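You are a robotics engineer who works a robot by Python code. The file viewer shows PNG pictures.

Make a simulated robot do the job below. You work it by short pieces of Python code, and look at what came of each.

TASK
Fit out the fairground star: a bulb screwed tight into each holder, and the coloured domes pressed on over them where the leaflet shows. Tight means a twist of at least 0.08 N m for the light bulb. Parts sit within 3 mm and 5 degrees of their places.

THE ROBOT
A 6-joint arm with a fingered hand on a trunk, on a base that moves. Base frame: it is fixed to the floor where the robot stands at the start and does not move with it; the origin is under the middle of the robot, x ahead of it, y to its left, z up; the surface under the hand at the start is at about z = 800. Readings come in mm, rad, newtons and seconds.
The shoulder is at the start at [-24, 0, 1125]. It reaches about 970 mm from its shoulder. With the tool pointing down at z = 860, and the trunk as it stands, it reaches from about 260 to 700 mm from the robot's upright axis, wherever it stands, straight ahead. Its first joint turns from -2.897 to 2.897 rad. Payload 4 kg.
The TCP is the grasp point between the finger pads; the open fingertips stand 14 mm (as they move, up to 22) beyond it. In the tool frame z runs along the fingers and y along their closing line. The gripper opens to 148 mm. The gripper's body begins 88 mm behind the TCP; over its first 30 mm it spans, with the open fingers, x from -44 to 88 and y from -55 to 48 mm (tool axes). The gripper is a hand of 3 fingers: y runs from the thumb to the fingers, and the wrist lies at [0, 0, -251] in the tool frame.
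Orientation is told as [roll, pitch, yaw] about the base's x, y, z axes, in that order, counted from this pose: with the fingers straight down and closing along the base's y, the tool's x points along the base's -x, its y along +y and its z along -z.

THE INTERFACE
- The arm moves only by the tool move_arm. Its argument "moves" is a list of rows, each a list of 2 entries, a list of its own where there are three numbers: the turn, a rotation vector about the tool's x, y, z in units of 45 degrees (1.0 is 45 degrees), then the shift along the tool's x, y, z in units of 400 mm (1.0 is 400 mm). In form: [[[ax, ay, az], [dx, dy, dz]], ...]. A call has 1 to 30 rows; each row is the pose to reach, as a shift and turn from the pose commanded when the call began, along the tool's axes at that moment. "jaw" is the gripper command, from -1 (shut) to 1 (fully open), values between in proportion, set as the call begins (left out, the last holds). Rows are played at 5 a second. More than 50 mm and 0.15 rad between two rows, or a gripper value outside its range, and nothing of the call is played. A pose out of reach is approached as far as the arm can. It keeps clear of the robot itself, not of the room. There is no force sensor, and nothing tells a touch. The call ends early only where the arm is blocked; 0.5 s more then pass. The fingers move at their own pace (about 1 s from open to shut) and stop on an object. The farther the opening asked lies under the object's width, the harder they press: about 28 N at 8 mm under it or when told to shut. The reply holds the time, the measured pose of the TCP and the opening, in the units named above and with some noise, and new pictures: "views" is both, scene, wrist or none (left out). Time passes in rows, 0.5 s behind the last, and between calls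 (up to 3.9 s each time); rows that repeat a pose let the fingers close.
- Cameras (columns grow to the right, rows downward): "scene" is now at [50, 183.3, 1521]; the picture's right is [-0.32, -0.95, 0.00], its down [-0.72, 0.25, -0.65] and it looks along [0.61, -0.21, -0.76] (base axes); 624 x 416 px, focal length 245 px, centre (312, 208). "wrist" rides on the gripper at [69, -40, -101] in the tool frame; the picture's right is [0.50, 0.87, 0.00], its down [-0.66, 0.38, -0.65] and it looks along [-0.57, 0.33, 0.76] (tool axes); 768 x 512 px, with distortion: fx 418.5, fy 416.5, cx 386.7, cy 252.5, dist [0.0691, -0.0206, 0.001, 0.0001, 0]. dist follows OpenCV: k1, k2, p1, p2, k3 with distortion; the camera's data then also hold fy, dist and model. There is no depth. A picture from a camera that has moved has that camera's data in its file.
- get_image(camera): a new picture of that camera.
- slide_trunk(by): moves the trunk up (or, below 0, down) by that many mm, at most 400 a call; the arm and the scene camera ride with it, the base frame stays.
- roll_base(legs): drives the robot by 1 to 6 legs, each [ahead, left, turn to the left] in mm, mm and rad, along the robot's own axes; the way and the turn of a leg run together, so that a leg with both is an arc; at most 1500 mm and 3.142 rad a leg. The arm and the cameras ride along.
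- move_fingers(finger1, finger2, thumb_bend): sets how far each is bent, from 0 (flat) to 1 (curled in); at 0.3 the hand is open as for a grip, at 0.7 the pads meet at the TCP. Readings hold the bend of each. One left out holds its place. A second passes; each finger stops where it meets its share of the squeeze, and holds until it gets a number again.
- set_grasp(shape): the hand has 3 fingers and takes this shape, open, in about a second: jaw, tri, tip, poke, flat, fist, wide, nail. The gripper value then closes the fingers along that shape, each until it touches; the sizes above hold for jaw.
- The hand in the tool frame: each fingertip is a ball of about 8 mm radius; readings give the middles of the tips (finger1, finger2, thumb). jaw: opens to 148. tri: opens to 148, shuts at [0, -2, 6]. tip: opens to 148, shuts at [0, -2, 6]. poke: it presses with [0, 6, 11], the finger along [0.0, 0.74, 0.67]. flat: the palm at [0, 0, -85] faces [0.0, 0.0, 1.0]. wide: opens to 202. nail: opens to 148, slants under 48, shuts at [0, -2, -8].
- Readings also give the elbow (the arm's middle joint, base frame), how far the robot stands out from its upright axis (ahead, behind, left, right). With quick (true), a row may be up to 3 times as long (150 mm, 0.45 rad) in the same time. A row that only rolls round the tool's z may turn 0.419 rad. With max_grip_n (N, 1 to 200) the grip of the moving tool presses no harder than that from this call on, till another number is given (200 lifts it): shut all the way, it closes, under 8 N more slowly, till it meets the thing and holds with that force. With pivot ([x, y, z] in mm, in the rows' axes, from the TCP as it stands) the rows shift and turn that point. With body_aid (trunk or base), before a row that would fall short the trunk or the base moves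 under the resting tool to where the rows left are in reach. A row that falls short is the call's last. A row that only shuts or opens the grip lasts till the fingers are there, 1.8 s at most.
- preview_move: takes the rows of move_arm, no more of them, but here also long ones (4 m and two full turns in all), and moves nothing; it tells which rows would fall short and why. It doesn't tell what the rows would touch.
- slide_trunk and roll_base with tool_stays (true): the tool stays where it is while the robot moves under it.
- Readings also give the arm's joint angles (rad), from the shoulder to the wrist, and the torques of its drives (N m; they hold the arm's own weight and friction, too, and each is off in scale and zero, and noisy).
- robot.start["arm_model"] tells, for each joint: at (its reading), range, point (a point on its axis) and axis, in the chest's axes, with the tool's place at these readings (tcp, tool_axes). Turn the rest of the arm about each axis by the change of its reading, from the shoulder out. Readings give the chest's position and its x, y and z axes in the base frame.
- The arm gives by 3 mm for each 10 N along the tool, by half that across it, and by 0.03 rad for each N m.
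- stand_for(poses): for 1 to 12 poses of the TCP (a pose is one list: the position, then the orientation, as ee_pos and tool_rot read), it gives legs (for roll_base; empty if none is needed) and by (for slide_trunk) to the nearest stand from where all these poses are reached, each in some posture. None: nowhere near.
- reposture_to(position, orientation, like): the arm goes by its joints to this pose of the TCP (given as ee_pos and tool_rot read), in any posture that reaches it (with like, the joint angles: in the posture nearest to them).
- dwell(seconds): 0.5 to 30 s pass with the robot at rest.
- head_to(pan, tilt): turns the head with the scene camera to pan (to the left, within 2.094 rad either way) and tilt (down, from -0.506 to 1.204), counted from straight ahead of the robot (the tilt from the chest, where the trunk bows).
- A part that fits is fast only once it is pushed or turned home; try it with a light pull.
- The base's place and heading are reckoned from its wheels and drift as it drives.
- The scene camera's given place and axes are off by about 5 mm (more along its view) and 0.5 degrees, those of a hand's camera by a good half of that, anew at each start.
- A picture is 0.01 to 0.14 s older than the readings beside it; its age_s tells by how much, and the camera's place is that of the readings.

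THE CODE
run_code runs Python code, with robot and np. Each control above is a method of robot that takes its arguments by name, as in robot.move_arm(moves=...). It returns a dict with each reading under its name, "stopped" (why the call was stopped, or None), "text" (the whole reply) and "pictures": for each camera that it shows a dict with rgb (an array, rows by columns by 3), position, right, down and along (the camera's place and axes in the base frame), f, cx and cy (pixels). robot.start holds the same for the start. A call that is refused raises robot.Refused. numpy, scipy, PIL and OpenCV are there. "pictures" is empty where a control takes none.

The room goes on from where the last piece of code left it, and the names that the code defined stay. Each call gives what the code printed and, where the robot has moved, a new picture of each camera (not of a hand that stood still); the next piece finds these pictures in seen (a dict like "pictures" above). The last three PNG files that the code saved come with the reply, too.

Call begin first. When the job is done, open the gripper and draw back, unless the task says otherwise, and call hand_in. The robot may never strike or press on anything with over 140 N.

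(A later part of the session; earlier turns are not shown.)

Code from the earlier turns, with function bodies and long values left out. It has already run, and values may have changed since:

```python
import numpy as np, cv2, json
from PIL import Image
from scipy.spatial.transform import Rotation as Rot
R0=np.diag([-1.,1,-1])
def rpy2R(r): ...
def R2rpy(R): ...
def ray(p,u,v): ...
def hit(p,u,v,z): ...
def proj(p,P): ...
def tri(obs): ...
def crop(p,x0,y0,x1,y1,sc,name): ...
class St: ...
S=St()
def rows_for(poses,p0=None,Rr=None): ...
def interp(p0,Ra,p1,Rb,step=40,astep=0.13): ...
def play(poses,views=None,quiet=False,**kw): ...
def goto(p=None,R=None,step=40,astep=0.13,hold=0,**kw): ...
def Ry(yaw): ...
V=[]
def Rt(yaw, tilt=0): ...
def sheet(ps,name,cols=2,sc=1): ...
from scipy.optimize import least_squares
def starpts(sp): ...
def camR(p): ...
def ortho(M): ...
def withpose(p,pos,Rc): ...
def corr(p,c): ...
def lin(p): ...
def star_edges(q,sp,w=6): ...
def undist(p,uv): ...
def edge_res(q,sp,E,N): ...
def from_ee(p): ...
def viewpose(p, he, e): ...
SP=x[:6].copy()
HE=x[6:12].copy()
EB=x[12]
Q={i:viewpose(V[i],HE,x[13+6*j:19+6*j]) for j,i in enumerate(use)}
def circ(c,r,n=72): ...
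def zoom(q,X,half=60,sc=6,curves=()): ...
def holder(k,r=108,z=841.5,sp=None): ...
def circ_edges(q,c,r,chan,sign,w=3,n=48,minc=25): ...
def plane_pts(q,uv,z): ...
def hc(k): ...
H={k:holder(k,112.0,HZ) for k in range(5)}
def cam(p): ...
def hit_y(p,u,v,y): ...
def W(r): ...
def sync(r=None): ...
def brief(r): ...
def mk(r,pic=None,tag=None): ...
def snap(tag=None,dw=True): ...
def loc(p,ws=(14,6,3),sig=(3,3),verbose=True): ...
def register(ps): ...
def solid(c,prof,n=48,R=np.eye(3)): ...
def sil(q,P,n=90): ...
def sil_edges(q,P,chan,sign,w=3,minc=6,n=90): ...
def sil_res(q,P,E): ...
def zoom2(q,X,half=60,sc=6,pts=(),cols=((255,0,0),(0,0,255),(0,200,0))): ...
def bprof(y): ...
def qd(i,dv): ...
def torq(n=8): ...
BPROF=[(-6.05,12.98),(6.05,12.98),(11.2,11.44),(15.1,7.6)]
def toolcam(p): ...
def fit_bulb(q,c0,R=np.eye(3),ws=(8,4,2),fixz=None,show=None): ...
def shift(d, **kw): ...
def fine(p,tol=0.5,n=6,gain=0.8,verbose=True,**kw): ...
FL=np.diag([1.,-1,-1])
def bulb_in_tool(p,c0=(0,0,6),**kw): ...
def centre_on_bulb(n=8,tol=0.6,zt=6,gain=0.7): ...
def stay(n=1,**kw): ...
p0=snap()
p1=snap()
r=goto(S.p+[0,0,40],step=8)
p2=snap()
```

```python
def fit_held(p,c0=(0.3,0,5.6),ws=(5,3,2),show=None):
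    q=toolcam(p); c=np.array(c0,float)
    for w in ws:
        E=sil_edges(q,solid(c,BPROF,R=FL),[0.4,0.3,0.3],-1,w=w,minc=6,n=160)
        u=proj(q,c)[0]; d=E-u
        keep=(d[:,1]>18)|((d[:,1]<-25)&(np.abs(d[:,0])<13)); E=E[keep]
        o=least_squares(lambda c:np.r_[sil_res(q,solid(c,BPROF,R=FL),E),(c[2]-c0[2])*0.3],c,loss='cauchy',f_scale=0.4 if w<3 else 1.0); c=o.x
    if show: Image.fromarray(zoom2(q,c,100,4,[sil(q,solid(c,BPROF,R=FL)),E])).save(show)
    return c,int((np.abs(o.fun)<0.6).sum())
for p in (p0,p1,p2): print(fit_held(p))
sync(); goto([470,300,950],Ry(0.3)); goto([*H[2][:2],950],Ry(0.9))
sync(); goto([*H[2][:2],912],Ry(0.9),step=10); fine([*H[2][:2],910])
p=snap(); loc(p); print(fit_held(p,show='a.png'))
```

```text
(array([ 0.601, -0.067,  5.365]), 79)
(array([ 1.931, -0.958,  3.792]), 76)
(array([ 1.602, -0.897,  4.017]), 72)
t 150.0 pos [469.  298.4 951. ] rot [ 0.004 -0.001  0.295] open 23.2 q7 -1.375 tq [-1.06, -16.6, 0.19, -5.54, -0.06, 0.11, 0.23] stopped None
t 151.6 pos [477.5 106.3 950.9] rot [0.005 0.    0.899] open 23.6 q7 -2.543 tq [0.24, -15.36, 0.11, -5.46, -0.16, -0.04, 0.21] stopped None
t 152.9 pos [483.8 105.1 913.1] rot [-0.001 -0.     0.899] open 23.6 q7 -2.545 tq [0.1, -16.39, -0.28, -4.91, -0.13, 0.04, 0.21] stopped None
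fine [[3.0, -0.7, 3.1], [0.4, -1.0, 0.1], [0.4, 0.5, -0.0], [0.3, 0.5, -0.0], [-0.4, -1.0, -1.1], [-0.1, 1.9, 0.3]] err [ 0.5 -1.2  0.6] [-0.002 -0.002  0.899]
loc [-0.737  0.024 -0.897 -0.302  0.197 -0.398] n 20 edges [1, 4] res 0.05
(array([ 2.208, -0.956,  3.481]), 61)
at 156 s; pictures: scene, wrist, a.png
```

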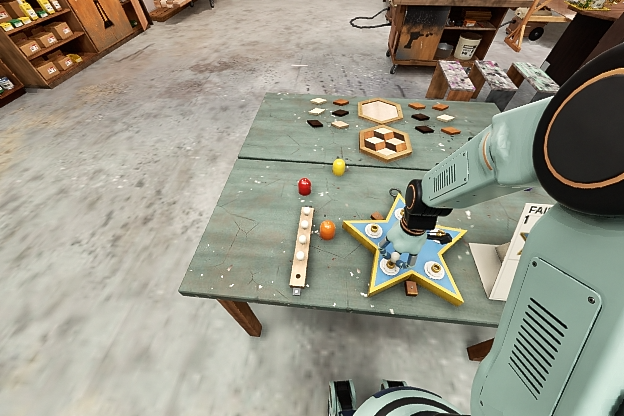

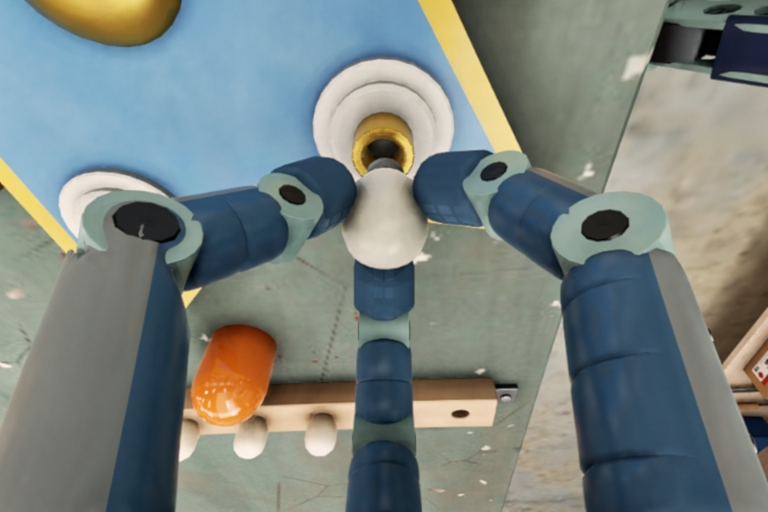

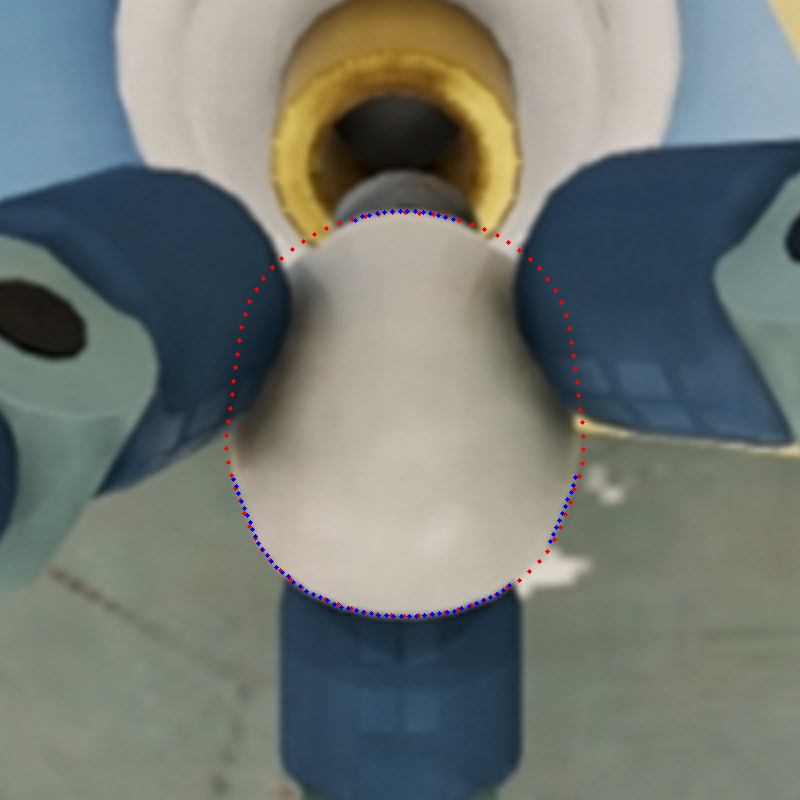

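```python
rd,zd=29.5,845.
for it in range(3):
    EE=[(q,k,circ_edges(q,[*H[k][:2],zd],rd,[1,0,0],-1,w=2.5,minc=15,n=60)) for q in Q.values() for k in range(5)]
    EE=[e for e in EE if len(e[2])>20]
    def res(y): return np.concatenate([np.linalg.norm(plane_pts(q,e,y[1])[:,:2]-H[k][:2]-y[2+2*k:4+2*k],axis=1)-y[0] for q,k,e in EE])
    o=least_squares(res,np.r_[rd,zd,np.zeros(10)],loss='cauchy',f_scale=0.15); rd,zd=o.x[:2]
print(o.x,np.median(np.abs(o.fun)))
def loc2(p,sig=(0.7,1.5),verbose=True,ws=(7,3),show=None):
    e=np.zeros(6)
    for w in ws:
        q=viewpose(p,HE,e)
        E=star_edges(q,SP,w); N=undist(p,E[:,1:]) if len(E) else None
        D=[]
        for k in range(5):
            if (H[k]-q['position'])@q['along']<60: continue
            d=circ_edges(q,[*H[k][:2],zd],rd,[1,0,0],-1,w=w,minc=12,n=90)
            if len(d):
                c=proj(q,[*H[k][:2],zd])[0]; n=(d-c)/np.linalg.norm(d-c,axis=1)[:,None]
                po=(d+n*6).round().astype(int).clip([0,0],[767,511]); pi=(d-n*3).round().astype(int).clip([0,0],[767,511])
                co=lin(p)[po[:,1],po[:,0]]; ci=lin(p)[pi[:,1],pi[:,0]]
                d=d[(co[:,2]>130)&(co[:,2]-co[:,0]>25)&(ci[:,0]>150)&(np.abs(ci[:,0]-ci[:,2])<35)]
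            if len(d)>8: D.append((k,d))
        def res(e):
            q=viewpose(p,HE,e); out=[e[:3]/sig[0],e[3:]/sig[1]]
            if N is not None: out.append((edge_res(q,SP,E,N)-EB)/0.4)
            for k,d in D: out.append((np.linalg.norm(plane_pts(q,d,zd)[:,:2]-H[k][:2],axis=1)-rd)/0.4)
            return np.concatenate(out)
        o=least_squares(res,e,loss='soft_l1'); e=o.x
    p['e']=e; p['true']=p['ee']+e[:3]; p['Rtrue']=Rot.from_rotvec(e[3:]/1000).as_matrix()@p['R']
    if verbose: print('loc2',e.round(2),'n',len(E),[(k,len(d)) for k,d in D],'res',np.median(np.abs(o.fun[6:])).round(2))
    return e
loc2(p); print(p['true']-H[2])
q=viewpose(p,HE,p['e'])
Image.fromarray(zoom2(q,H[2],110,4,[proj(q,circ(H[2],11.8)),proj(q,circ(H[2],7.8)),proj(q,circ([*H[2][:2],zd],rd))])).save('a.png')
```

```text
[ 29.001 845.035   0.03   -0.022   0.002   0.033  -0.012   0.032  -0.026  -0.02    0.022  -0.008] 0.06859901637189125
loc2 [-1.33  1.27 -0.36  0.04  0.39 -1.02] n 20 [(1, 28), (2, 44)] res 0.12
[-0.786  0.026 45.925]
at 156 s; pictures: a.png
```

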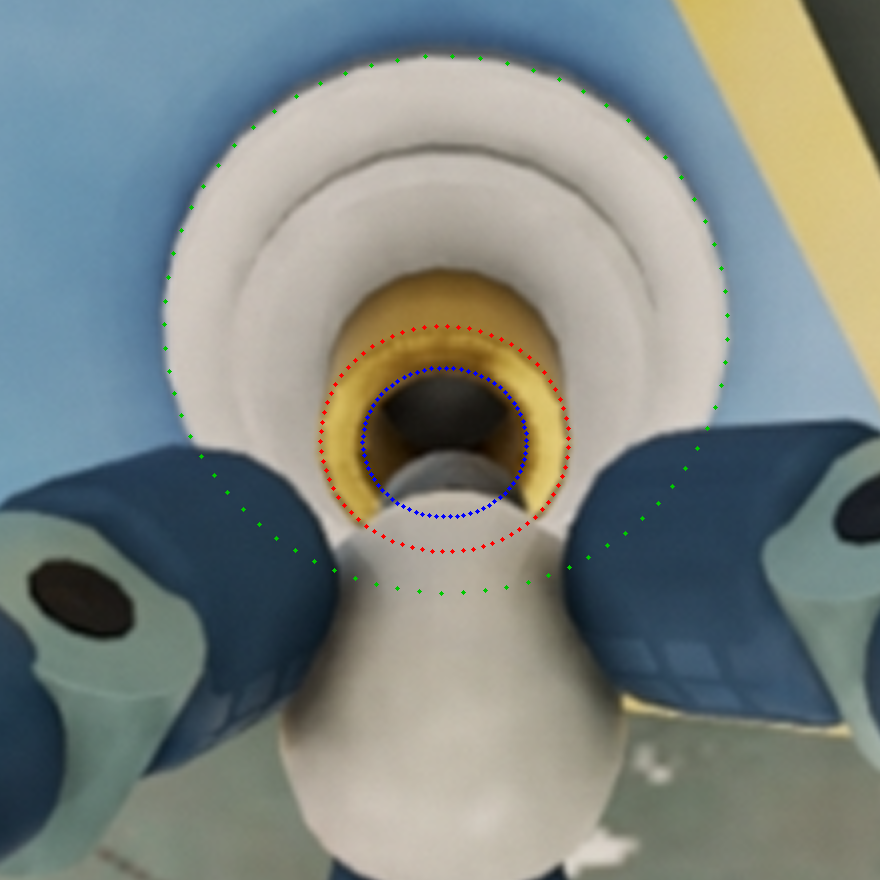

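```python
qt=toolcam(p); o_,d_=ray(qt,386,158)
for z in (28,32,36,40): X=o_+d_*(z-o_[2])/d_[2]; print(z,X,np.linalg.norm(X[:2]))
def align(k,z,off=(0,0,0),tol=0.5,ztol=1.0,n=8,gain=0.7,verbose=True):
    log=[]
    for i in range(n):
        p=snap(dw=False); loc2(p,verbose=False)
        P=p['true']+p['Rtrue']@np.array([off[0],off[1],0.]); d=np.r_[H[k][:2],z]-P; log.append((-d).round(1).tolist())
        if np.linalg.norm(d[:2])<tol and abs(d[2])<ztol: break
        if i<n-1: shift(d*gain)
    if verbose: print('align',log)
    sync(); return p
p=align(2,903)
q=viewpose(p,HE,p['e'])
Image.fromarray(zoom2(q,H[2],80,6,[proj(q,circ(H[2],11.8)),proj(q,circ(H[2],7.8))])).save('a.png')
```

```text
28 [ 7.73  -3.768 28.   ] 8.599266706641455
32 [ 5.875 -2.704 32.   ] 6.466953038169068
36 [ 4.019 -1.639 36.   ] 4.3409866331595
40 [ 2.164 -0.575 40.   ] 2.2395173466861475
align [[-0.8, 0.0, 7.1], [0.1, -0.7, 1.7], [0.0, -0.5, 0.5], [-0.0, 0.5, -0.7], [-0.1, -0.6, 0.5], [0.8, 0.5, 0.5], [-0.6, 0.5, 0.4], [-0.5, -0.4, -0.3]]
at 160 s; pictures: scene, wrist, a.png
```

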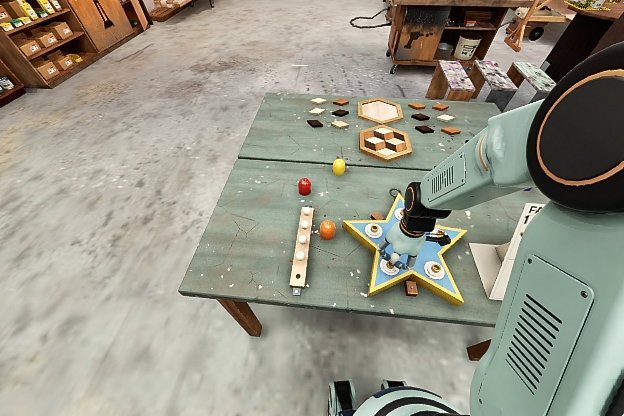

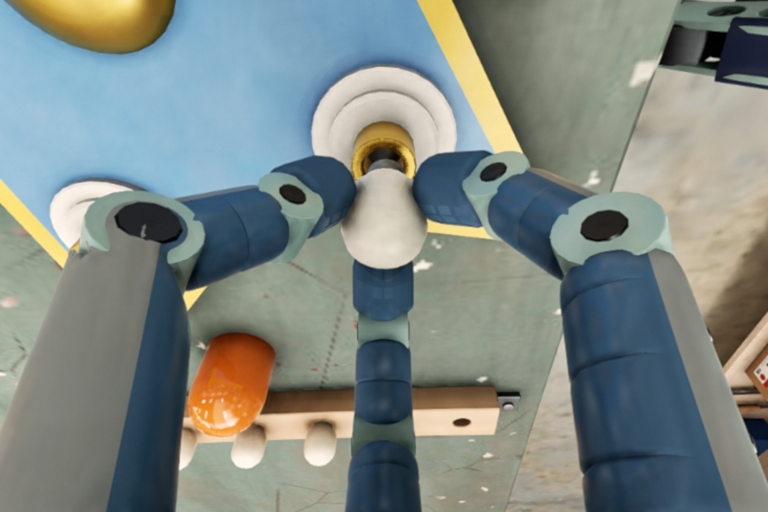

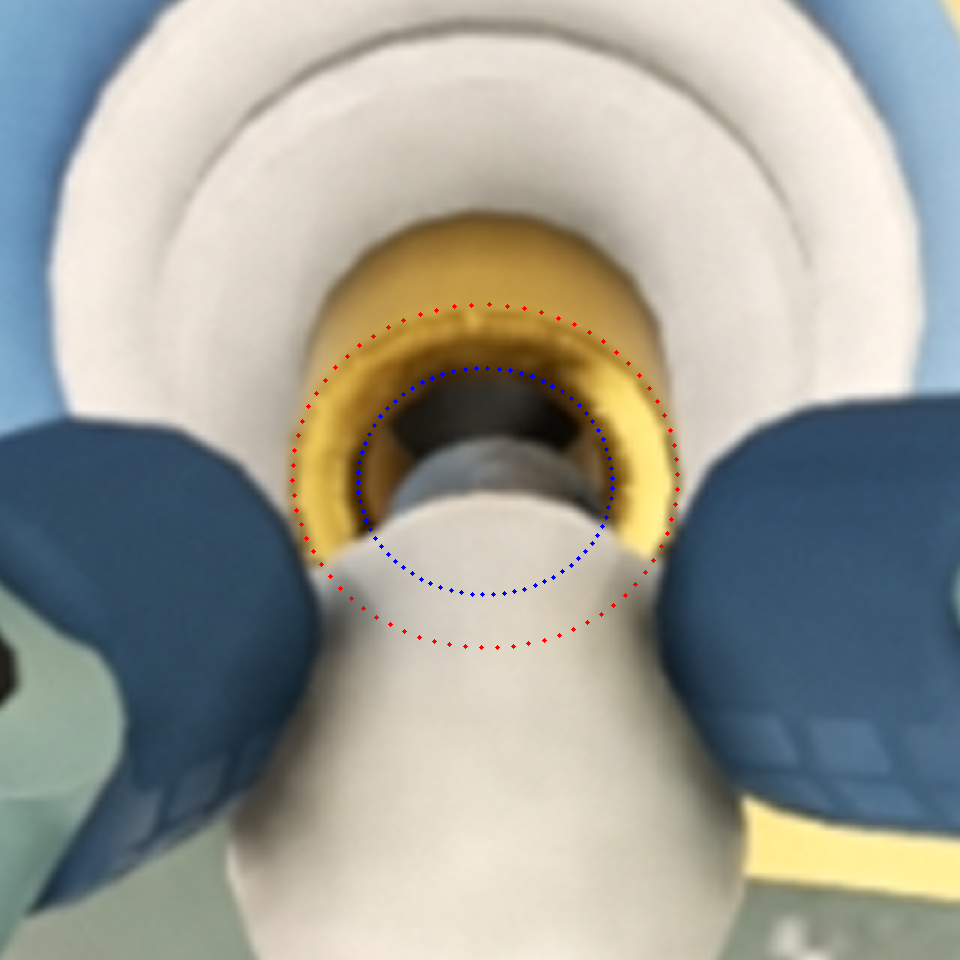

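```python
def state(k,tag=''):
    p=snap(dw=False); loc2(p,verbose=False); c,n=fit_held(p)
    u=proj(toolcam(p),c)[0]
    ft=np.array(S.last['fingertips'])
    print(tag,'cmd',(S.p-np.r_[H[k][:2],0]).round(1),'true',(p['true']-np.r_[H[k][:2],0]).round(1),'yaw',R2rpy(p['R'])[2].round(3),'bulb px',u.round(1),'tips',ft.mean(0).round(1),'open',S.last['opening'],'tq',np.array(S.last['joint torques'])[[0,1,3,4,5,6]])
    return p
p=align(2,898,tol=0.6,n=5)
ims=[]
for i in range(6):
    goto(S.p+[0,0,-1.5],quiet=True); p=state(2); ims.append(zoom2(toolcam(p),[0,0,20],70,4))
sheet(ims,'a.png',3)
```

```text
align [[-0.5, -0.4, 4.7], [-0.6, -0.2, 1.5], [-0.8, -0.2, 0.3], [-0.7, -0.2, 0.4], [0.2, -0.1, -0.6]]
 cmd [ -0.7  -0.6 896. ] true [  0.3  -0.2 896.3] yaw 0.899 bulb px [384.4 215.6] tips [ 0.1 -0.2  5.2] open 22.9 tq [  0.42 -16.02  -4.7   -0.09  -0.06   0.2 ]
 cmd [ -0.7  -0.6 894.5] true [  0.3   0.1 893.9] yaw 0.899 bulb px [384.9 215.4] tips [0.6 0.1 6. ] open 22.9 tq [  0.99 -17.48  -4.77  -0.21  -0.03   0.18]
 cmd [ -0.7  -0.6 893. ] true [  0.7   0.  893.6] yaw 0.899 bulb px [386.  215.8] tips [0.6 0.1 6. ] open 23.4 tq [  0.57 -15.39  -5.32  -0.08  -0.51   0.13]
 cmd [ -0.7  -0.6 891.5] true [  0.7  -0.1 893.1] yaw 0.899 bulb px [386.1 216.7] tips [ 0.6 -0.1  5.5] open 23.1 tq [  0.42 -15.61  -3.78  -0.14  -0.3    0.19]
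 cmd [ -0.7  -0.6 890. ] true [  0.8  -0.2 892.8] yaw 0.899 bulb px [386.6 217.4] tips [0.3 0.  5.2] open 23.2 tq [  0.25 -13.38  -4.92   0.01  -0.71   0.22]
 cmd [ -0.7  -0.6 888.5] true [  0.6  -0.1 892.2] yaw 0.9 bulb px [386.3 218.5] tips [0.3 0.  5.2] open 23.5 tq [  0.43 -13.01  -3.28  -0.07  -0.34   0.14]
at 164 s; pictures: scene, wrist, a.png
```

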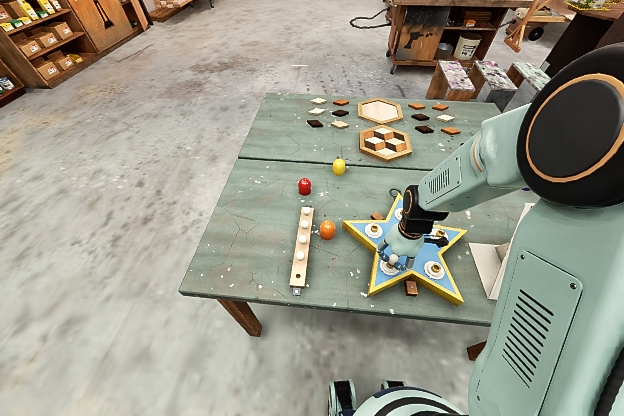

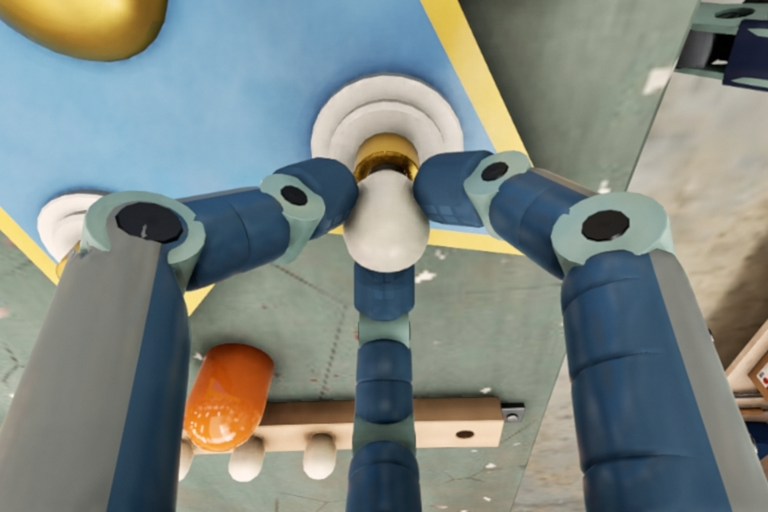

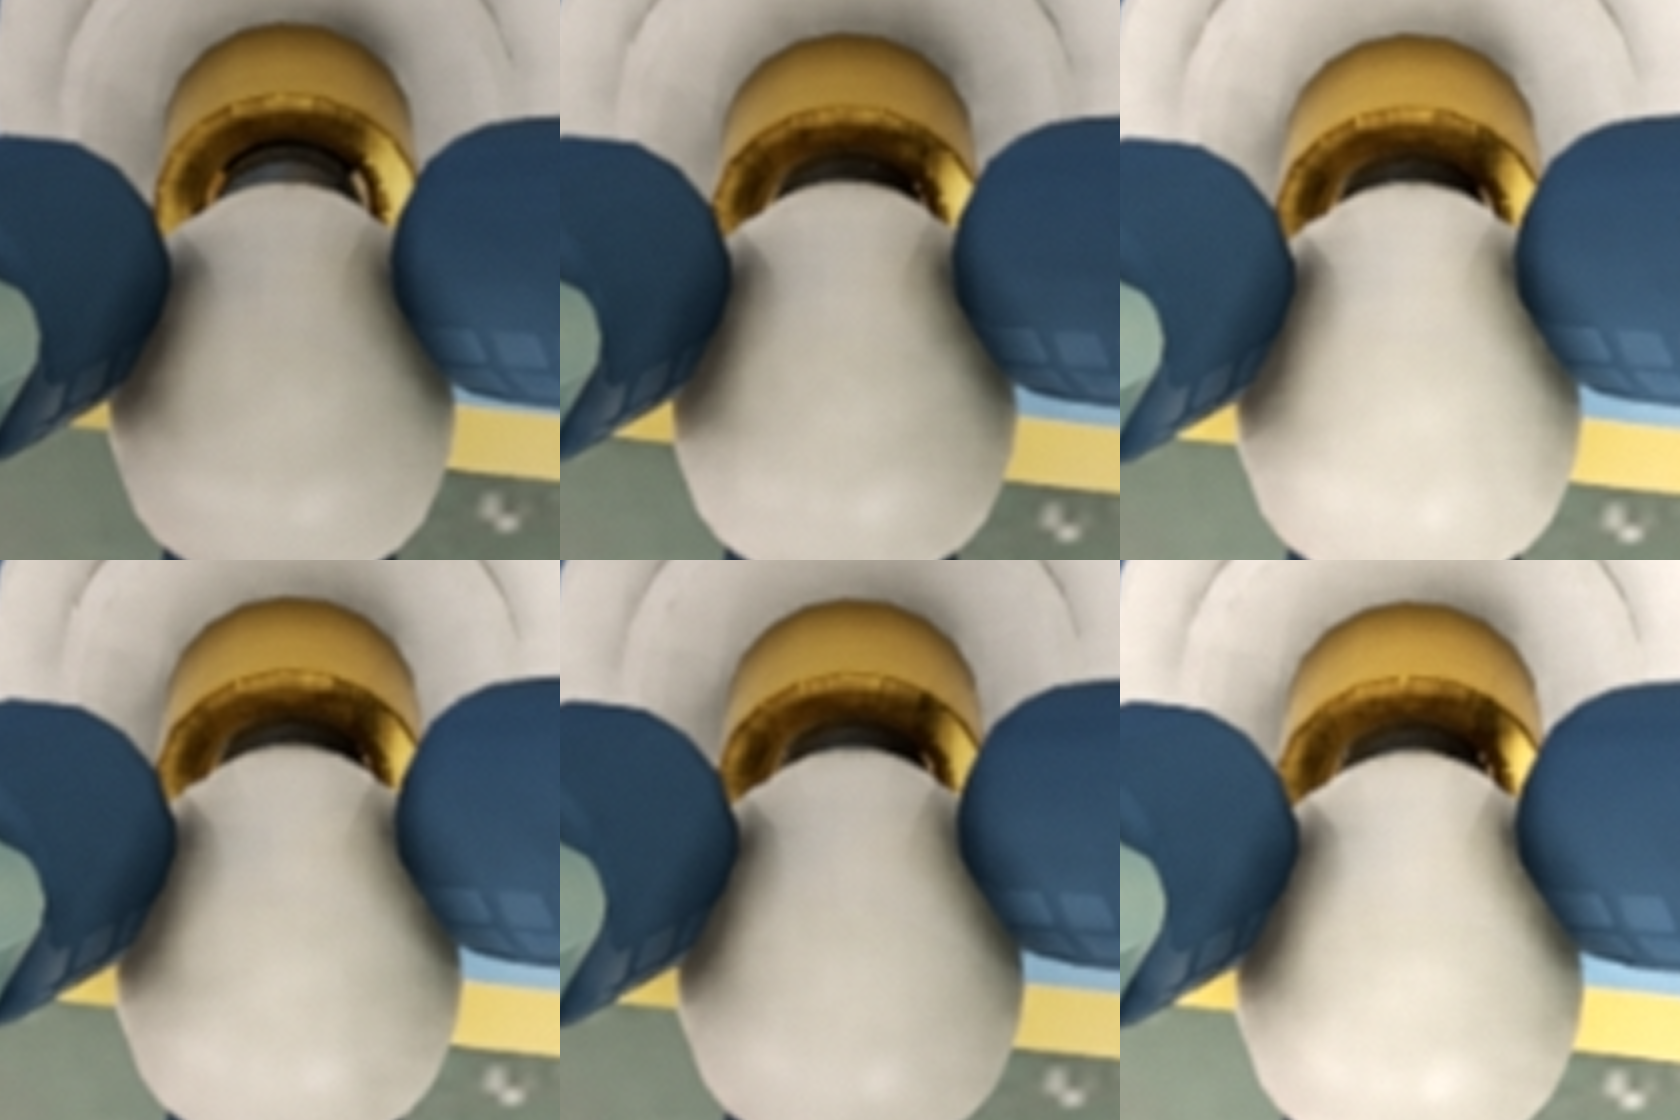

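```python
def bulb_z(p,k,u):
    q=viewpose(p,HE,p['e']); o,d=ray(q,*u); t=((H[k][:2]-o[:2])@d[:2])/(d[:2]@d[:2]); X=o+t*d
    return X[2],np.cross(np.r_[d[:2],0]/np.linalg.norm(d[:2]),np.r_[X[:2]-H[k][:2],0])[2]
S.c0=np.array([0.3,0,5.6])
def state(k,tag='',nt=0,pr=True):
    t7=torq(nt)[0] if nt else np.array(S.last['joint torques'])
    p=snap(dw=False); loc2(p,verbose=False); c,n=fit_held(p,c0=S.c0,ws=(7,3,2))
    u=proj(toolcam(p),c)[0]; bz,lat=bulb_z(p,k,u); p['bz']=bz; p['u']=u; p['t']=t7
    if pr: print(tag,'cmd',(S.p-np.r_[H[k][:2],0]).round(1),'true',(p['true']-np.r_[H[k][:2],0]).round(1),'q7 %.2f'%S.last['joint angles'][6],'px',u.round(1),n,'bz %.2f lat %.1f'%(bz,lat),'op',S.last['opening'],'tq',t7[[0,1,3,4,5]].round(1),'T7 %.3f'%(t7[6]-0.2))
    return p
def turn(a,dz=0,dxy=(0,0),astep=0.13,**kw):
    # a>0: clockwise seen from above
    return goto(S.p+[dxy[0],dxy[1],dz],Rot.from_rotvec([0,0,-a]).as_matrix()@S.R,astep=astep,quiet=True,**kw)
S.p[:2]=S.p[:2]; goto(S.p+[0,0,1.5],quiet=True); state(2,nt=4)
for i in range(5):
    turn(0.39); p=state(2,nt=4)
```

```text
cmd [ -0.7  -0.6 890. ] true [  0.9  -0.2 892.4] q7 -2.54 px [387.1 218.2] 68 bz 886.83 lat 0.0 op 23.5 tq [  0.5 -13.6  -4.6  -0.1  -0.7] T7 0.005
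 cmd [ -0.7  -0.6 890. ] true [  0.7  -0.2 892.2] q7 -2.15 px [386.3 217.4] 71 bz 886.60 lat -0.0 op 23.5 tq [  0.4 -14.7  -4.1  -0.1  -0.3] T7 0.010
 cmd [ -0.7  -0.6 890. ] true [  0.6  -0.3 891.7] q7 -1.76 px [385.6 217.7] 68 bz 886.34 lat -0.1 op 22.9 tq [  0.4 -13.5  -4.   -0.1  -0.4] T7 0.032
 cmd [ -0.7  -0.6 890. ] true [  0.2   0.4 891.5] q7 -1.36 px [383.2 218. ] 61 bz 886.33 lat 0.0 op 24.1 tq [ -0.5 -15.   -4.4   0.1  -0.3] T7 0.040
 cmd [ -0.7  -0.6 890. ] true [  0.7   0.6 891.1] q7 -0.96 px [381.8 217.8] 74 bz 886.21 lat -0.0 op 25.0 tq [ -0.7 -14.9  -4.9   0.3  -0.5] T7 0.008
 cmd [ -0.7  -0.6 890. ] true [  0.7   0.4 891. ] q7 -0.59 px [381.9 218.2] 76 bz 886.05 lat 0.0 op 24.3 tq [ -1.1 -15.2  -4.8   0.3  -0.6] T7 0.005
at 182 s; pictures: scene, wrist
```

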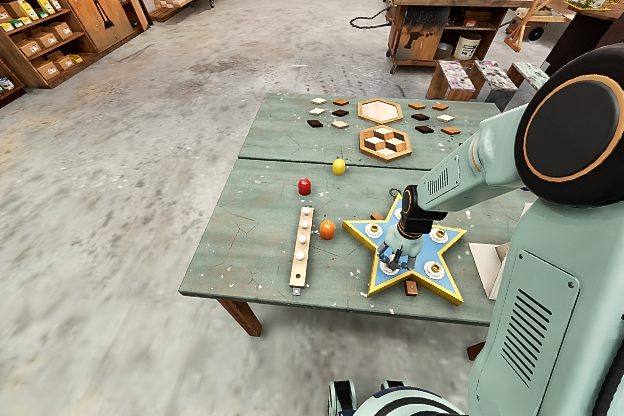

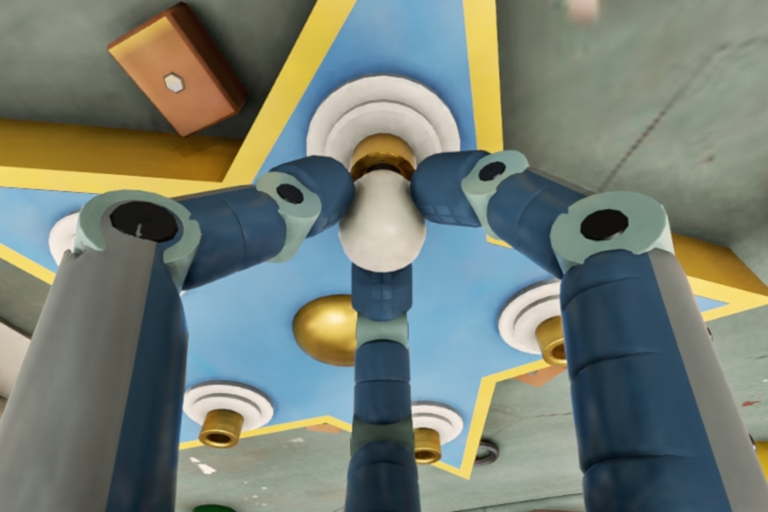

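```python
for i in range(8):
    off=p['true'][:2]-H[2][:2]
    turn(0.39,dz=-0.1,dxy=-0.4*off); p=state(2,nt=4)
    if abs(p['t'][6]-0.2)>0.09: break
```

```text
cmd [ -0.9  -0.8 889.9] true [  0.4  -0.3 891. ] q7 -0.20 px [383.5 217.6] 77 bz 885.85 lat -0.0 op 23.8 tq [  0.4 -16.2  -5.5  -0.1  -0.6] T7 0.017
 cmd [ -1.1  -0.7 889.8] true [  0.3  -0.  890.9] q7 0.19 px [383.4 218.5] 71 bz 885.70 lat 0.1 op 23.1 tq [  0.6 -15.8  -5.4  -0.   -0.7] T7 0.012
 cmd [ -1.2  -0.7 889.7] true [  0.4  -0.2 890.7] q7 0.57 px [382.5 218.3] 61 bz 885.47 lat -0.0 op 23.4 tq [  0.9 -16.   -5.5  -0.1  -0.8] T7 0.022
 cmd [ -1.4  -0.6 889.6] true [  0.2   0.3 890.5] q7 0.97 px [384.2 219.5] 77 bz 885.21 lat 0.1 op 23.5 tq [  0.4 -16.2  -5.5  -0.   -0.7] T7 -0.020
 cmd [ -1.5  -0.7 889.5] true [ -0.1   0.4 890.1] q7 1.36 px [385.5 219.2] 64 bz 884.94 lat 0.1 op 23.5 tq [  1.  -15.6  -4.5  -0.1  -0.2] T7 0.032
 cmd [ -1.4  -0.9 889.4] true [  0.    0.5 890.2] q7 1.74 px [385.5 219. ] 70 bz 884.91 lat -0.0 op 23.4 tq [  0.9 -16.4  -4.4  -0.1  -0. ] T7 -0.005
 cmd [ -1.4  -1.  889.3] true [  0.5  -0.  890. ] q7 2.13 px [384.  219.9] 63 bz 884.64 lat -0.1 op 23.1 tq [  2.  -15.4  -4.6  -0.4  -0.2] T7 -0.015
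 cmd [ -1.6  -1.  889.2] true [  0.   -0.4 890. ] q7 2.54 px [383.4 218.8] 62 bz 884.51 lat 0.2 op 23.6 tq [  2.4 -16.5  -4.7  -0.4  -0.2] T7 -0.010
at 206 s; pictures: scene, wrist
```

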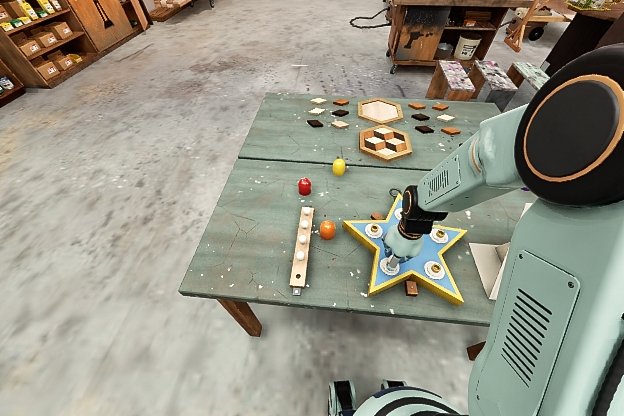

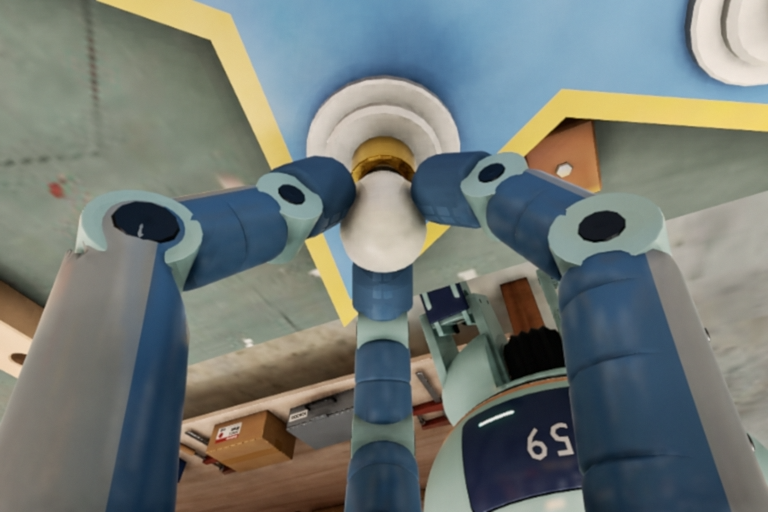

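```python
def turn(a,dz=0,dxy=(0,0),astep=0.13,hold=0,**kw):
    n=int(max(1,np.ceil(abs(a)/astep))); d=np.array([dxy[0],dxy[1],dz],float)
    ps=[(S.p+d*i/n,Rot.from_rotvec([0,0,-a*i/n]).as_matrix()@S.R) for i in range(1,n+1)]
    return play(ps+[ps[-1]]*hold,quiet=True,**kw)
def level():
    # bring the commanded tilt back to upright, from the measured one
    sync(); y=np.arctan2((S.R@R0.T)[1,0],(S.R@R0.T)[0,0]); goto(R=Ry(y),quiet=True)
def rewind(k,bz,q7=-2.75,force=6):
    stay(4,jaw=-0.45)
    turn(q7-S.last['joint angles'][6],astep=0.14)
    p=align(k,bz+5.8,tol=0.6,ztol=0.8,n=6)
    p=state(k,'open')
    stay(2,jaw=-0.58,max_grip_n=force); stay(7,jaw=-1,max_grip_n=force)
    return state(k,'shut',nt=4)
turn(0.3,dz=-0.1); p=state(2,nt=4)
p=rewind(2,p['bz'])
```

```text
cmd [ -1.6  -1.  889.1] true [  0.2   0.1 889.8] q7 2.83 px [384.6 218.5] 50 bz 884.34 lat -0.1 op 23.8 tq [  0.7 -16.6  -4.4  -0.1  -0. ] T7 -0.003
align [[0.8, -0.3, -0.0], [-0.2, -0.3, -0.1]]
open cmd [ -0.4   0.9 889.7] true [ -0.2  -0.3 890. ] q7 -2.75 px [384. 219.] 58 bz 884.44 lat 0.2 op 40.1 tq [  0.3 -17.1  -4.6  -0.1  -0. ] T7 0.020
shut cmd [ -0.4   0.9 889.7] true [ -0.1  -0.3 889.8] q7 -2.75 px [384.1 219.1] 65 bz 884.41 lat 0.1 op 19.9 tq [  0.9 -16.6  -4.4  -0.2   0.1] T7 -0.025
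at 224 s; pictures: scene, wrist
```

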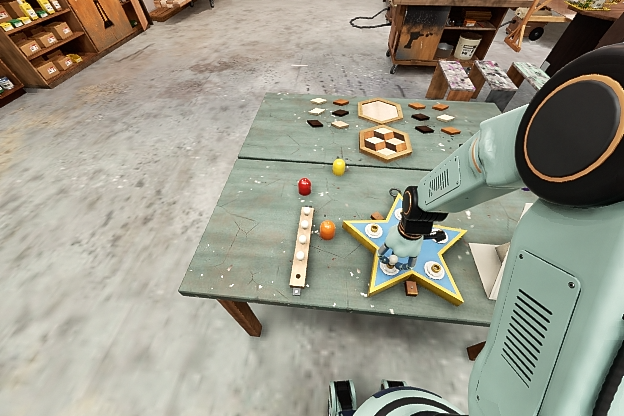

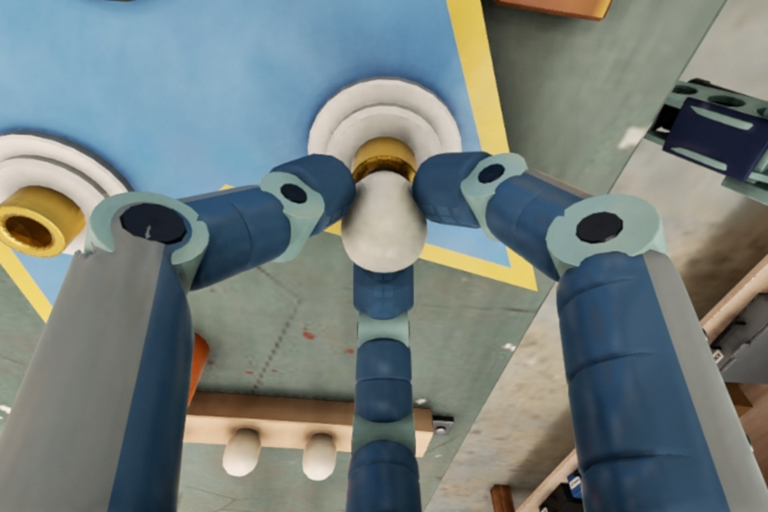

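```python
print(S.last['text'])
sheet([zoom2(toolcam(pp),[0,0,0],170,2) for pp in (V[-1],V[-5])],'a.png')
print(V[-5]['r']['opening'],V[-5]['r']['fingertips'],V[-5]['r']['bend'])
```

```text
clock: 224.4
ee_pos: [481.1, 108.3, 889.2]
tool_rot: [-0.004, 0.003, 1.109]
opening: 19.9
shape: tri
bend: [0.64, 0.64, 0.65]
fingertips: [[15.8, 9.4, 6.3], [-16.8, 8.2, 7.2], [0.1, -19.2, 6.9]]
joint angles: [0.061, 0.367, 0.0, 2.194, 0.01, 0.445, -2.745]
joint torques: [1.14, -16.86, -0.1, -4.29, -0.14, 0.14, 0.14]
elbow: [298.6, 122.4, 1435.1]
trunk travel left (down, up): [-275.0, 42.0]
robot x, y, heading: [109.2, 132.9, 0.003]
stands out: [432.0, 278.0, 335.0, 260.0]
chest position: [54.9, 129.3, 1128.9]
chest axes: [[0.9912, 0.005, -0.1323], [-0.005, 1.0, 0.0], [0.1323, 0.0007, 0.9912]]
head pan, tilt: [-0.002, 0.899]
23.8 [[16.5, 9.1, 6.6], [-17.1, 8.1, 5.3], [-0.5, -17.6, 6.0]] [0.64, 0.64, 0.63]
at 224 s; pictures: a.png
```

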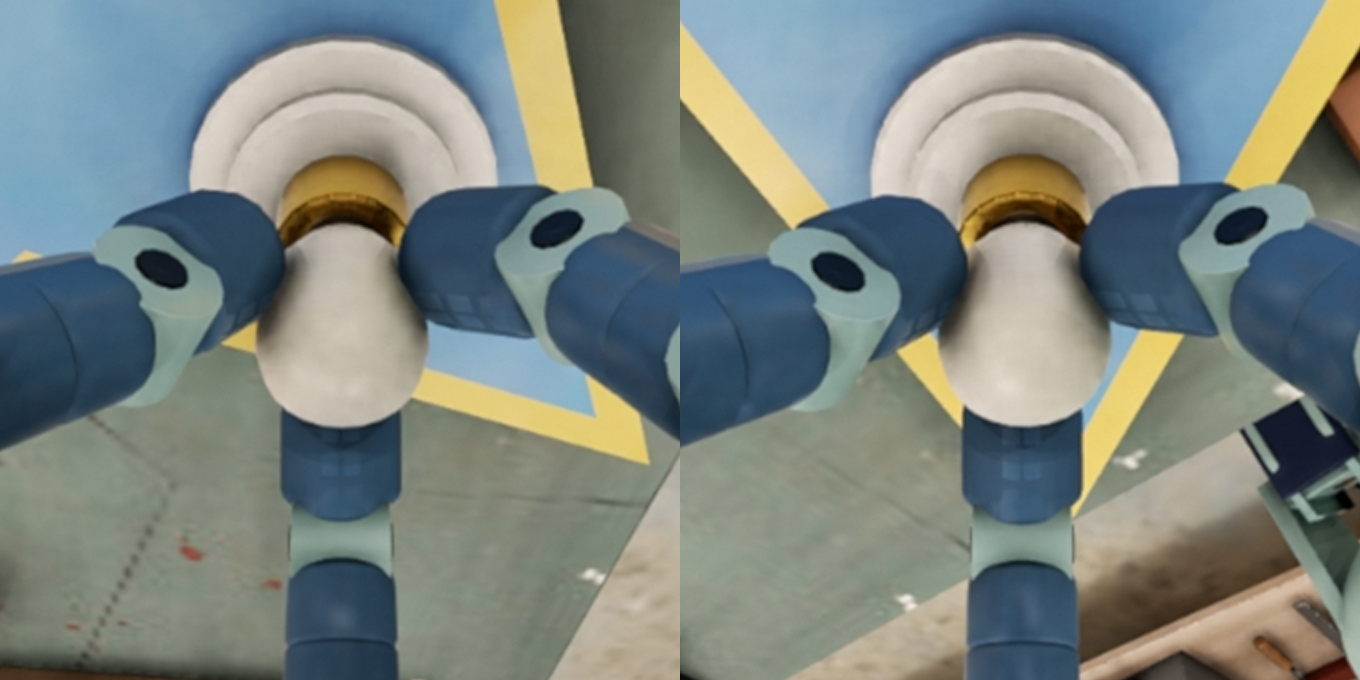

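```python
def screw(k,step=0.13,thr=0.075,qmax=2.85,every=3,press=1.0,pr=True):
    i=0; log=[]
    while S.last['joint angles'][6]+step<qmax:
        turn(step,dz=-0.449*step); t=S.last['joint torques'][6]-0.2; i+=1
        if t>thr:
            t=torq(5)[0][6]-0.2
            if t>thr*0.8:
                print('torque up',t,log[-8:]); return state(k,'hit',nt=6),True
        log.append(round(t,2))
        if i%every==0:
            p=state(k,pr=pr); off=p['true'][:2]-H[k][:2]
            S.pend=-0.3*off
            goto(S.p+np.r_[S.pend,0],quiet=True) if np.linalg.norm(off)>0.8 else None
    print('T7 log',log)
    return state(k,'end',nt=4),False
goto(S.p+[0,0,-0.8],quiet=True)
p,hitq=screw(2,every=5)
```

```text
cmd [ -0.4   0.9 888.6] true [ -0.4   0.1 888.8] q7 -2.10 px [382.4 220.2] 69 bz 884.04 lat -0.1 op 20.7 tq [  0.6 -15.1  -3.8   0.1   0.3] T7 -0.080
 cmd [ -0.4   0.9 888.3] true [ -0.3  -0.1 888.5] q7 -1.45 px [384.6 220.6] 64 bz 883.89 lat 0.2 op 19.5 tq [  0.8 -15.3  -3.5  -0.1   0. ] T7 -0.010
 cmd [ -0.4   0.9 888. ] true [ -0.2   0.1 888.3] q7 -0.80 px [384.1 220.6] 78 bz 883.69 lat 0.0 op 19.1 tq [  0.6 -15.7  -4.4   0.   -0.2] T7 0.000
 cmd [ -0.4   0.9 887.7] true [ -0.4   0.4 887.5] q7 -0.16 px [384.5 222.4] 70 bz 883.43 lat -0.0 op 21.0 tq [  0.7 -15.5  -3.5  -0.    0.1] T7 0.040
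 cmd [ -0.4   0.9 887.4] true [ -0.   -0.2 887.1] q7 0.48 px [384.2 220.9] 69 bz 883.15 lat 0.0 op 21.1 tq [  2.4 -15.1  -3.3  -0.4  -0.1] T7 0.060
 cmd [ -0.4   0.9 887.1] true [  0.1   0.1 886.6] q7 1.14 px [384.2 221.7] 76 bz 882.76 lat 0.1 op 21.4 tq [  0.6 -15.3  -3.6  -0.1   0.1] T7 -0.030
 cmd [ -0.4   0.9 886.8] true [  0.2  -0.1 886.4] q7 1.79 px [383.7 221.6] 69 bz 882.45 lat 0.1 op 21.6 tq [  0.7 -15.4  -3.8  -0.1  -0.2] T7 0.060
 cmd [ -0.4   0.9 886.5] true [  0.    0.1 885.7] q7 2.45 px [384.6 222. ] 70 bz 882.22 lat 0.1 op 21.4 tq [  0.  -14.2  -2.4  -0.1   0.5] T7 0.030
T7 log [-0.05, 0.05, 0.02, -0.01, -0.08, 0.0, 0.0, -0.06, 0.01, -0.01, -0.02, -0.01, 0.06, -0.04, 0.0, 0.01, 0.0, 0.02, 0.01, 0.04, -0.03, 0.0, np.float64(0.05), -0.05, 0.06, 0.04, -0.06, 0.0, 0.03, -0.03, 0.02, 0.06, 0.0, 0.01, 0.06, 0.04, -0.01, 0.05, -0.01, 0.03, -0.08, -0.06, 0.01]
end cmd [ -0.4   0.9 886.4] true [ -0.1  -0.1 885.7] q7 2.84 px [383.8 221.7] 52 bz 882.05 lat 0.1 op 21.3 tq [  0.3 -14.9  -3.   -0.1   0.4] T7 0.033
at 253 s; pictures: scene, wrist
```

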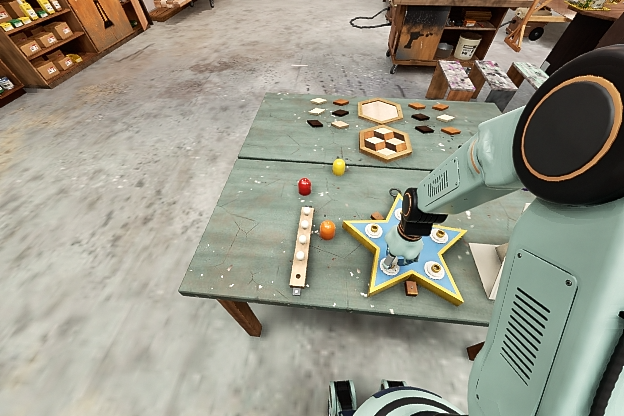

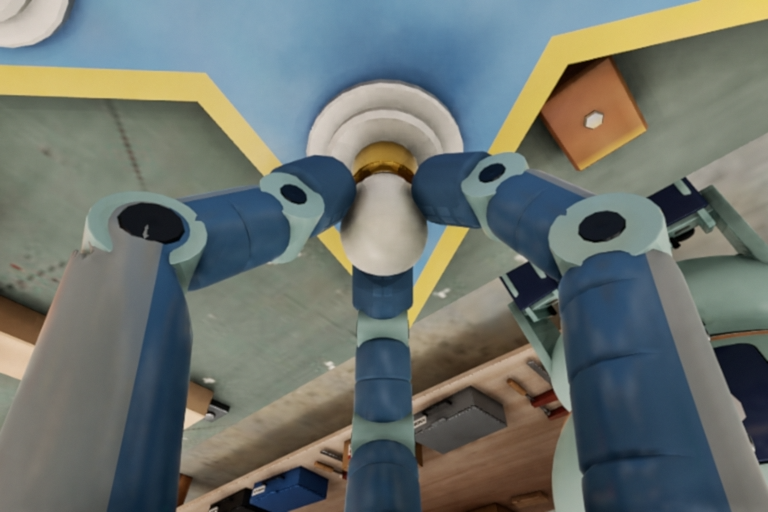

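```python
p=rewind(2,p['bz'])
p,hitq=screw(2,every=4)
```

```text
align [[-0.1, 0.3, -3.1], [-0.2, 0.3, -1.3], [-0.2, -0.8, -0.2], [-0.1, 0.2, -0.3]]
open cmd [ -0.7   0.6 888.1] true [ -0.1   0.2 887.6] q7 -2.75 px [384.1 217.9] 61 bz 882.24 lat 0.1 op 40.4 tq [  0.2 -17.3  -4.2  -0.2  -0. ] T7 0.030
shut cmd [ -0.7   0.6 888.1] true [ -0.1   0.1 887.7] q7 -2.75 px [383.9 217.9] 63 bz 882.20 lat 0.1 op 21.3 tq [  0.6 -18.9  -5.8  -0.2  -0.2] T7 -0.010
 cmd [ -0.7   0.6 887.8] true [ -0.1   0.3 887.2] q7 -2.23 px [383.3 217.7] 69 bz 881.76 lat -0.0 op 20.6 tq [  0.6 -18.5  -5.2  -0.2  -0.2] T7 0.000
 cmd [ -0.7   0.6 887.6] true [ -0.1   0.3 886.8] q7 -1.71 px [383.2 218.5] 73 bz 881.59 lat 0.0 op 20.5 tq [  0.7 -17.1  -4.5  -0.2   0.1] T7 0.020
 cmd [ -0.7   0.6 887.4] true [  0.3   0.5 886.3] q7 -1.18 px [382.2 218.7] 73 bz 881.47 lat -0.0 op 21.0 tq [  0.7 -16.6  -4.3  -0.1  -0.1] T7 -0.020
 cmd [ -0.7   0.6 887.1] true [  0.2  -0.1 886.6] q7 -0.67 px [384.  217.7] 70 bz 881.23 lat -0.0 op 20.7 tq [  2.  -17.8  -4.9  -0.4   0. ] T7 -0.040
 cmd [ -0.7   0.6 886.9] true [  0.4  -0.1 886.1] q7 -0.15 px [383.2 218.3] 75 bz 880.96 lat -0.0 op 20.8 tq [  0.6 -16.8  -4.9  -0.1  -0. ] T7 -0.020
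 cmd [ -0.7   0.6 886.7] true [  0.4  -0.3 885.7] q7 0.35 px [383.  218.4] 71 bz 880.77 lat 0.0 op 20.3 tq [  0.3 -16.   -4.9  -0.   -0.3] T7 0.030
 cmd [ -0.7   0.6 886.4] true [  0.1  -0.2 885.5] q7 0.87 px [383.4 218.8] 72 bz 880.46 lat -0.0 op 21.0 tq [  1.1 -15.9  -4.6   0.   -0. ] T7 0.000
 cmd [ -0.7   0.6 886.2] true [  0.1   0.1 884.9] q7 1.40 px [384.2 220.2] 74 bz 880.14 lat 0.0 op 21.0 tq [  0.4 -15.9  -3.6  -0.1  -0.1] T7 -0.080
 cmd [ -0.7   0.6 886. ] true [ -0.3  -0.5 884.7] q7 1.92 px [382.4 218.9] 63 bz 879.99 lat -0.1 op 21.0 tq [  0.1 -15.4  -3.1  -0.2   0.2] T7 -0.040
 cmd [ -0.7   0.6 885.7] true [  0.1  -0.  884.2] q7 2.45 px [384.5 220.4] 64 bz 879.66 lat 0.1 op 21.2 tq [  0.2 -15.2  -3.7  -0.1   0. ] T7 -0.030
T7 log [-0.02, np.float64(0.0), -0.04, 0.0, -0.05, 0.05, 0.01, 0.02, 0.05, -0.08, 0.02, -0.02, -0.02, -0.04, -0.01, np.float64(-0.02), 0.06, 0.01, -0.01, -0.02, np.float64(0.05), 0.05, 0.01, 0.03, -0.01, 0.01, 0.01, 0.0, -0.02, -0.05, -0.03, -0.08, 0.06, -0.03, 0.04, -0.04, -0.03, 0.01, 0.01, -0.03, 0.01, 0.02, 0.0]
end cmd [ -0.7   0.6 885.6] true [  0.2  -0.3 884.1] q7 2.84 px [383.7 220.7] 54 bz 879.47 lat -0.0 op 21.2 tq [  0.8 -15.5  -3.9  -0.1   0.1] T7 0.010
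at 304 s; pictures: scene, wrist
```

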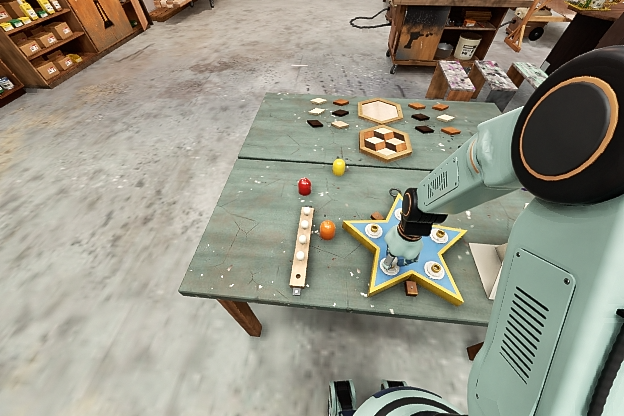

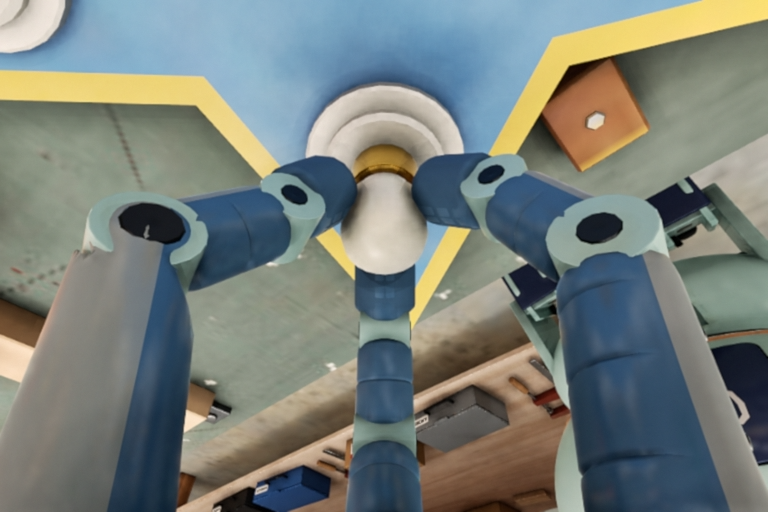

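```python
p=rewind(2,p['bz'])
p,hitq=screw(2,every=4)
```

```text
align [[-0.2, -0.0, -2.5], [-0.2, -0.0, -0.9], [-0.2, 0.0, -0.9], [0.5, 0.8, 0.1], [0.5, 0.5, 0.3], [-0.5, -0.4, 1.3]]
open cmd [ -0.5  -1.  886.9] true [ -0.5  -0.4 886.6] q7 -2.74 px [382.7 216.4] 63 bz 879.55 lat 0.1 op 40.2 tq [  0.4 -16.6  -4.4  -0.1   0. ] T7 -0.050
shut cmd [ -0.5  -1.  886.9] true [ -0.2  -0.5 886.3] q7 -2.74 px [383.7 217. ] 60 bz 879.53 lat 0.1 op 20.8 tq [  0.4 -16.3  -3.9  -0.1   0.4] T7 -0.003
 cmd [ -0.5  -1.  886.6] true [ -0.3  -0.3 885.2] q7 -2.22 px [383.9 218.3] 67 bz 879.18 lat 0.0 op 21.5 tq [  0.6 -16.1  -3.8  -0.1  -0.1] T7 0.000
 cmd [ -0.5  -1.  886.4] true [  0.1   0.1 885.3] q7 -1.70 px [384.2 216.7] 70 bz 879.10 lat 0.1 op 21.5 tq [ -0.1 -16.6  -5.8   0.1  -0.4] T7 -0.030
 cmd [ -0.5  -1.  886.2] true [  0.1  -0.1 884.7] q7 -1.20 px [384.1 217.4] 77 bz 878.94 lat -0.0 op 21.3 tq [  0.1 -15.2  -5.7  -0.1  -0.6] T7 0.050
 cmd [ -0.5  -1.  885.9] true [  0.4  -0.3 884.5] q7 -0.67 px [384.4 216.5] 78 bz 878.81 lat -0.0 op 21.3 tq [  0.5 -16.3  -5.9  -0.1  -0.7] T7 0.070
torque up 0.11199999999999999 [-0.05, 0.06, 0.05, -0.06, 0.07, 0.02, 0.07, 0.02]
hit cmd [ -0.5  -1.  885.8] true [  0.3  -1.  884.1] q7 -0.41 px [385.8 216.3] 78 bz 878.85 lat 0.0 op 22.6 tq [  0.  -16.4  -5.4   0.   -0.6] T7 0.008
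at 337 s; pictures: scene, wrist
```

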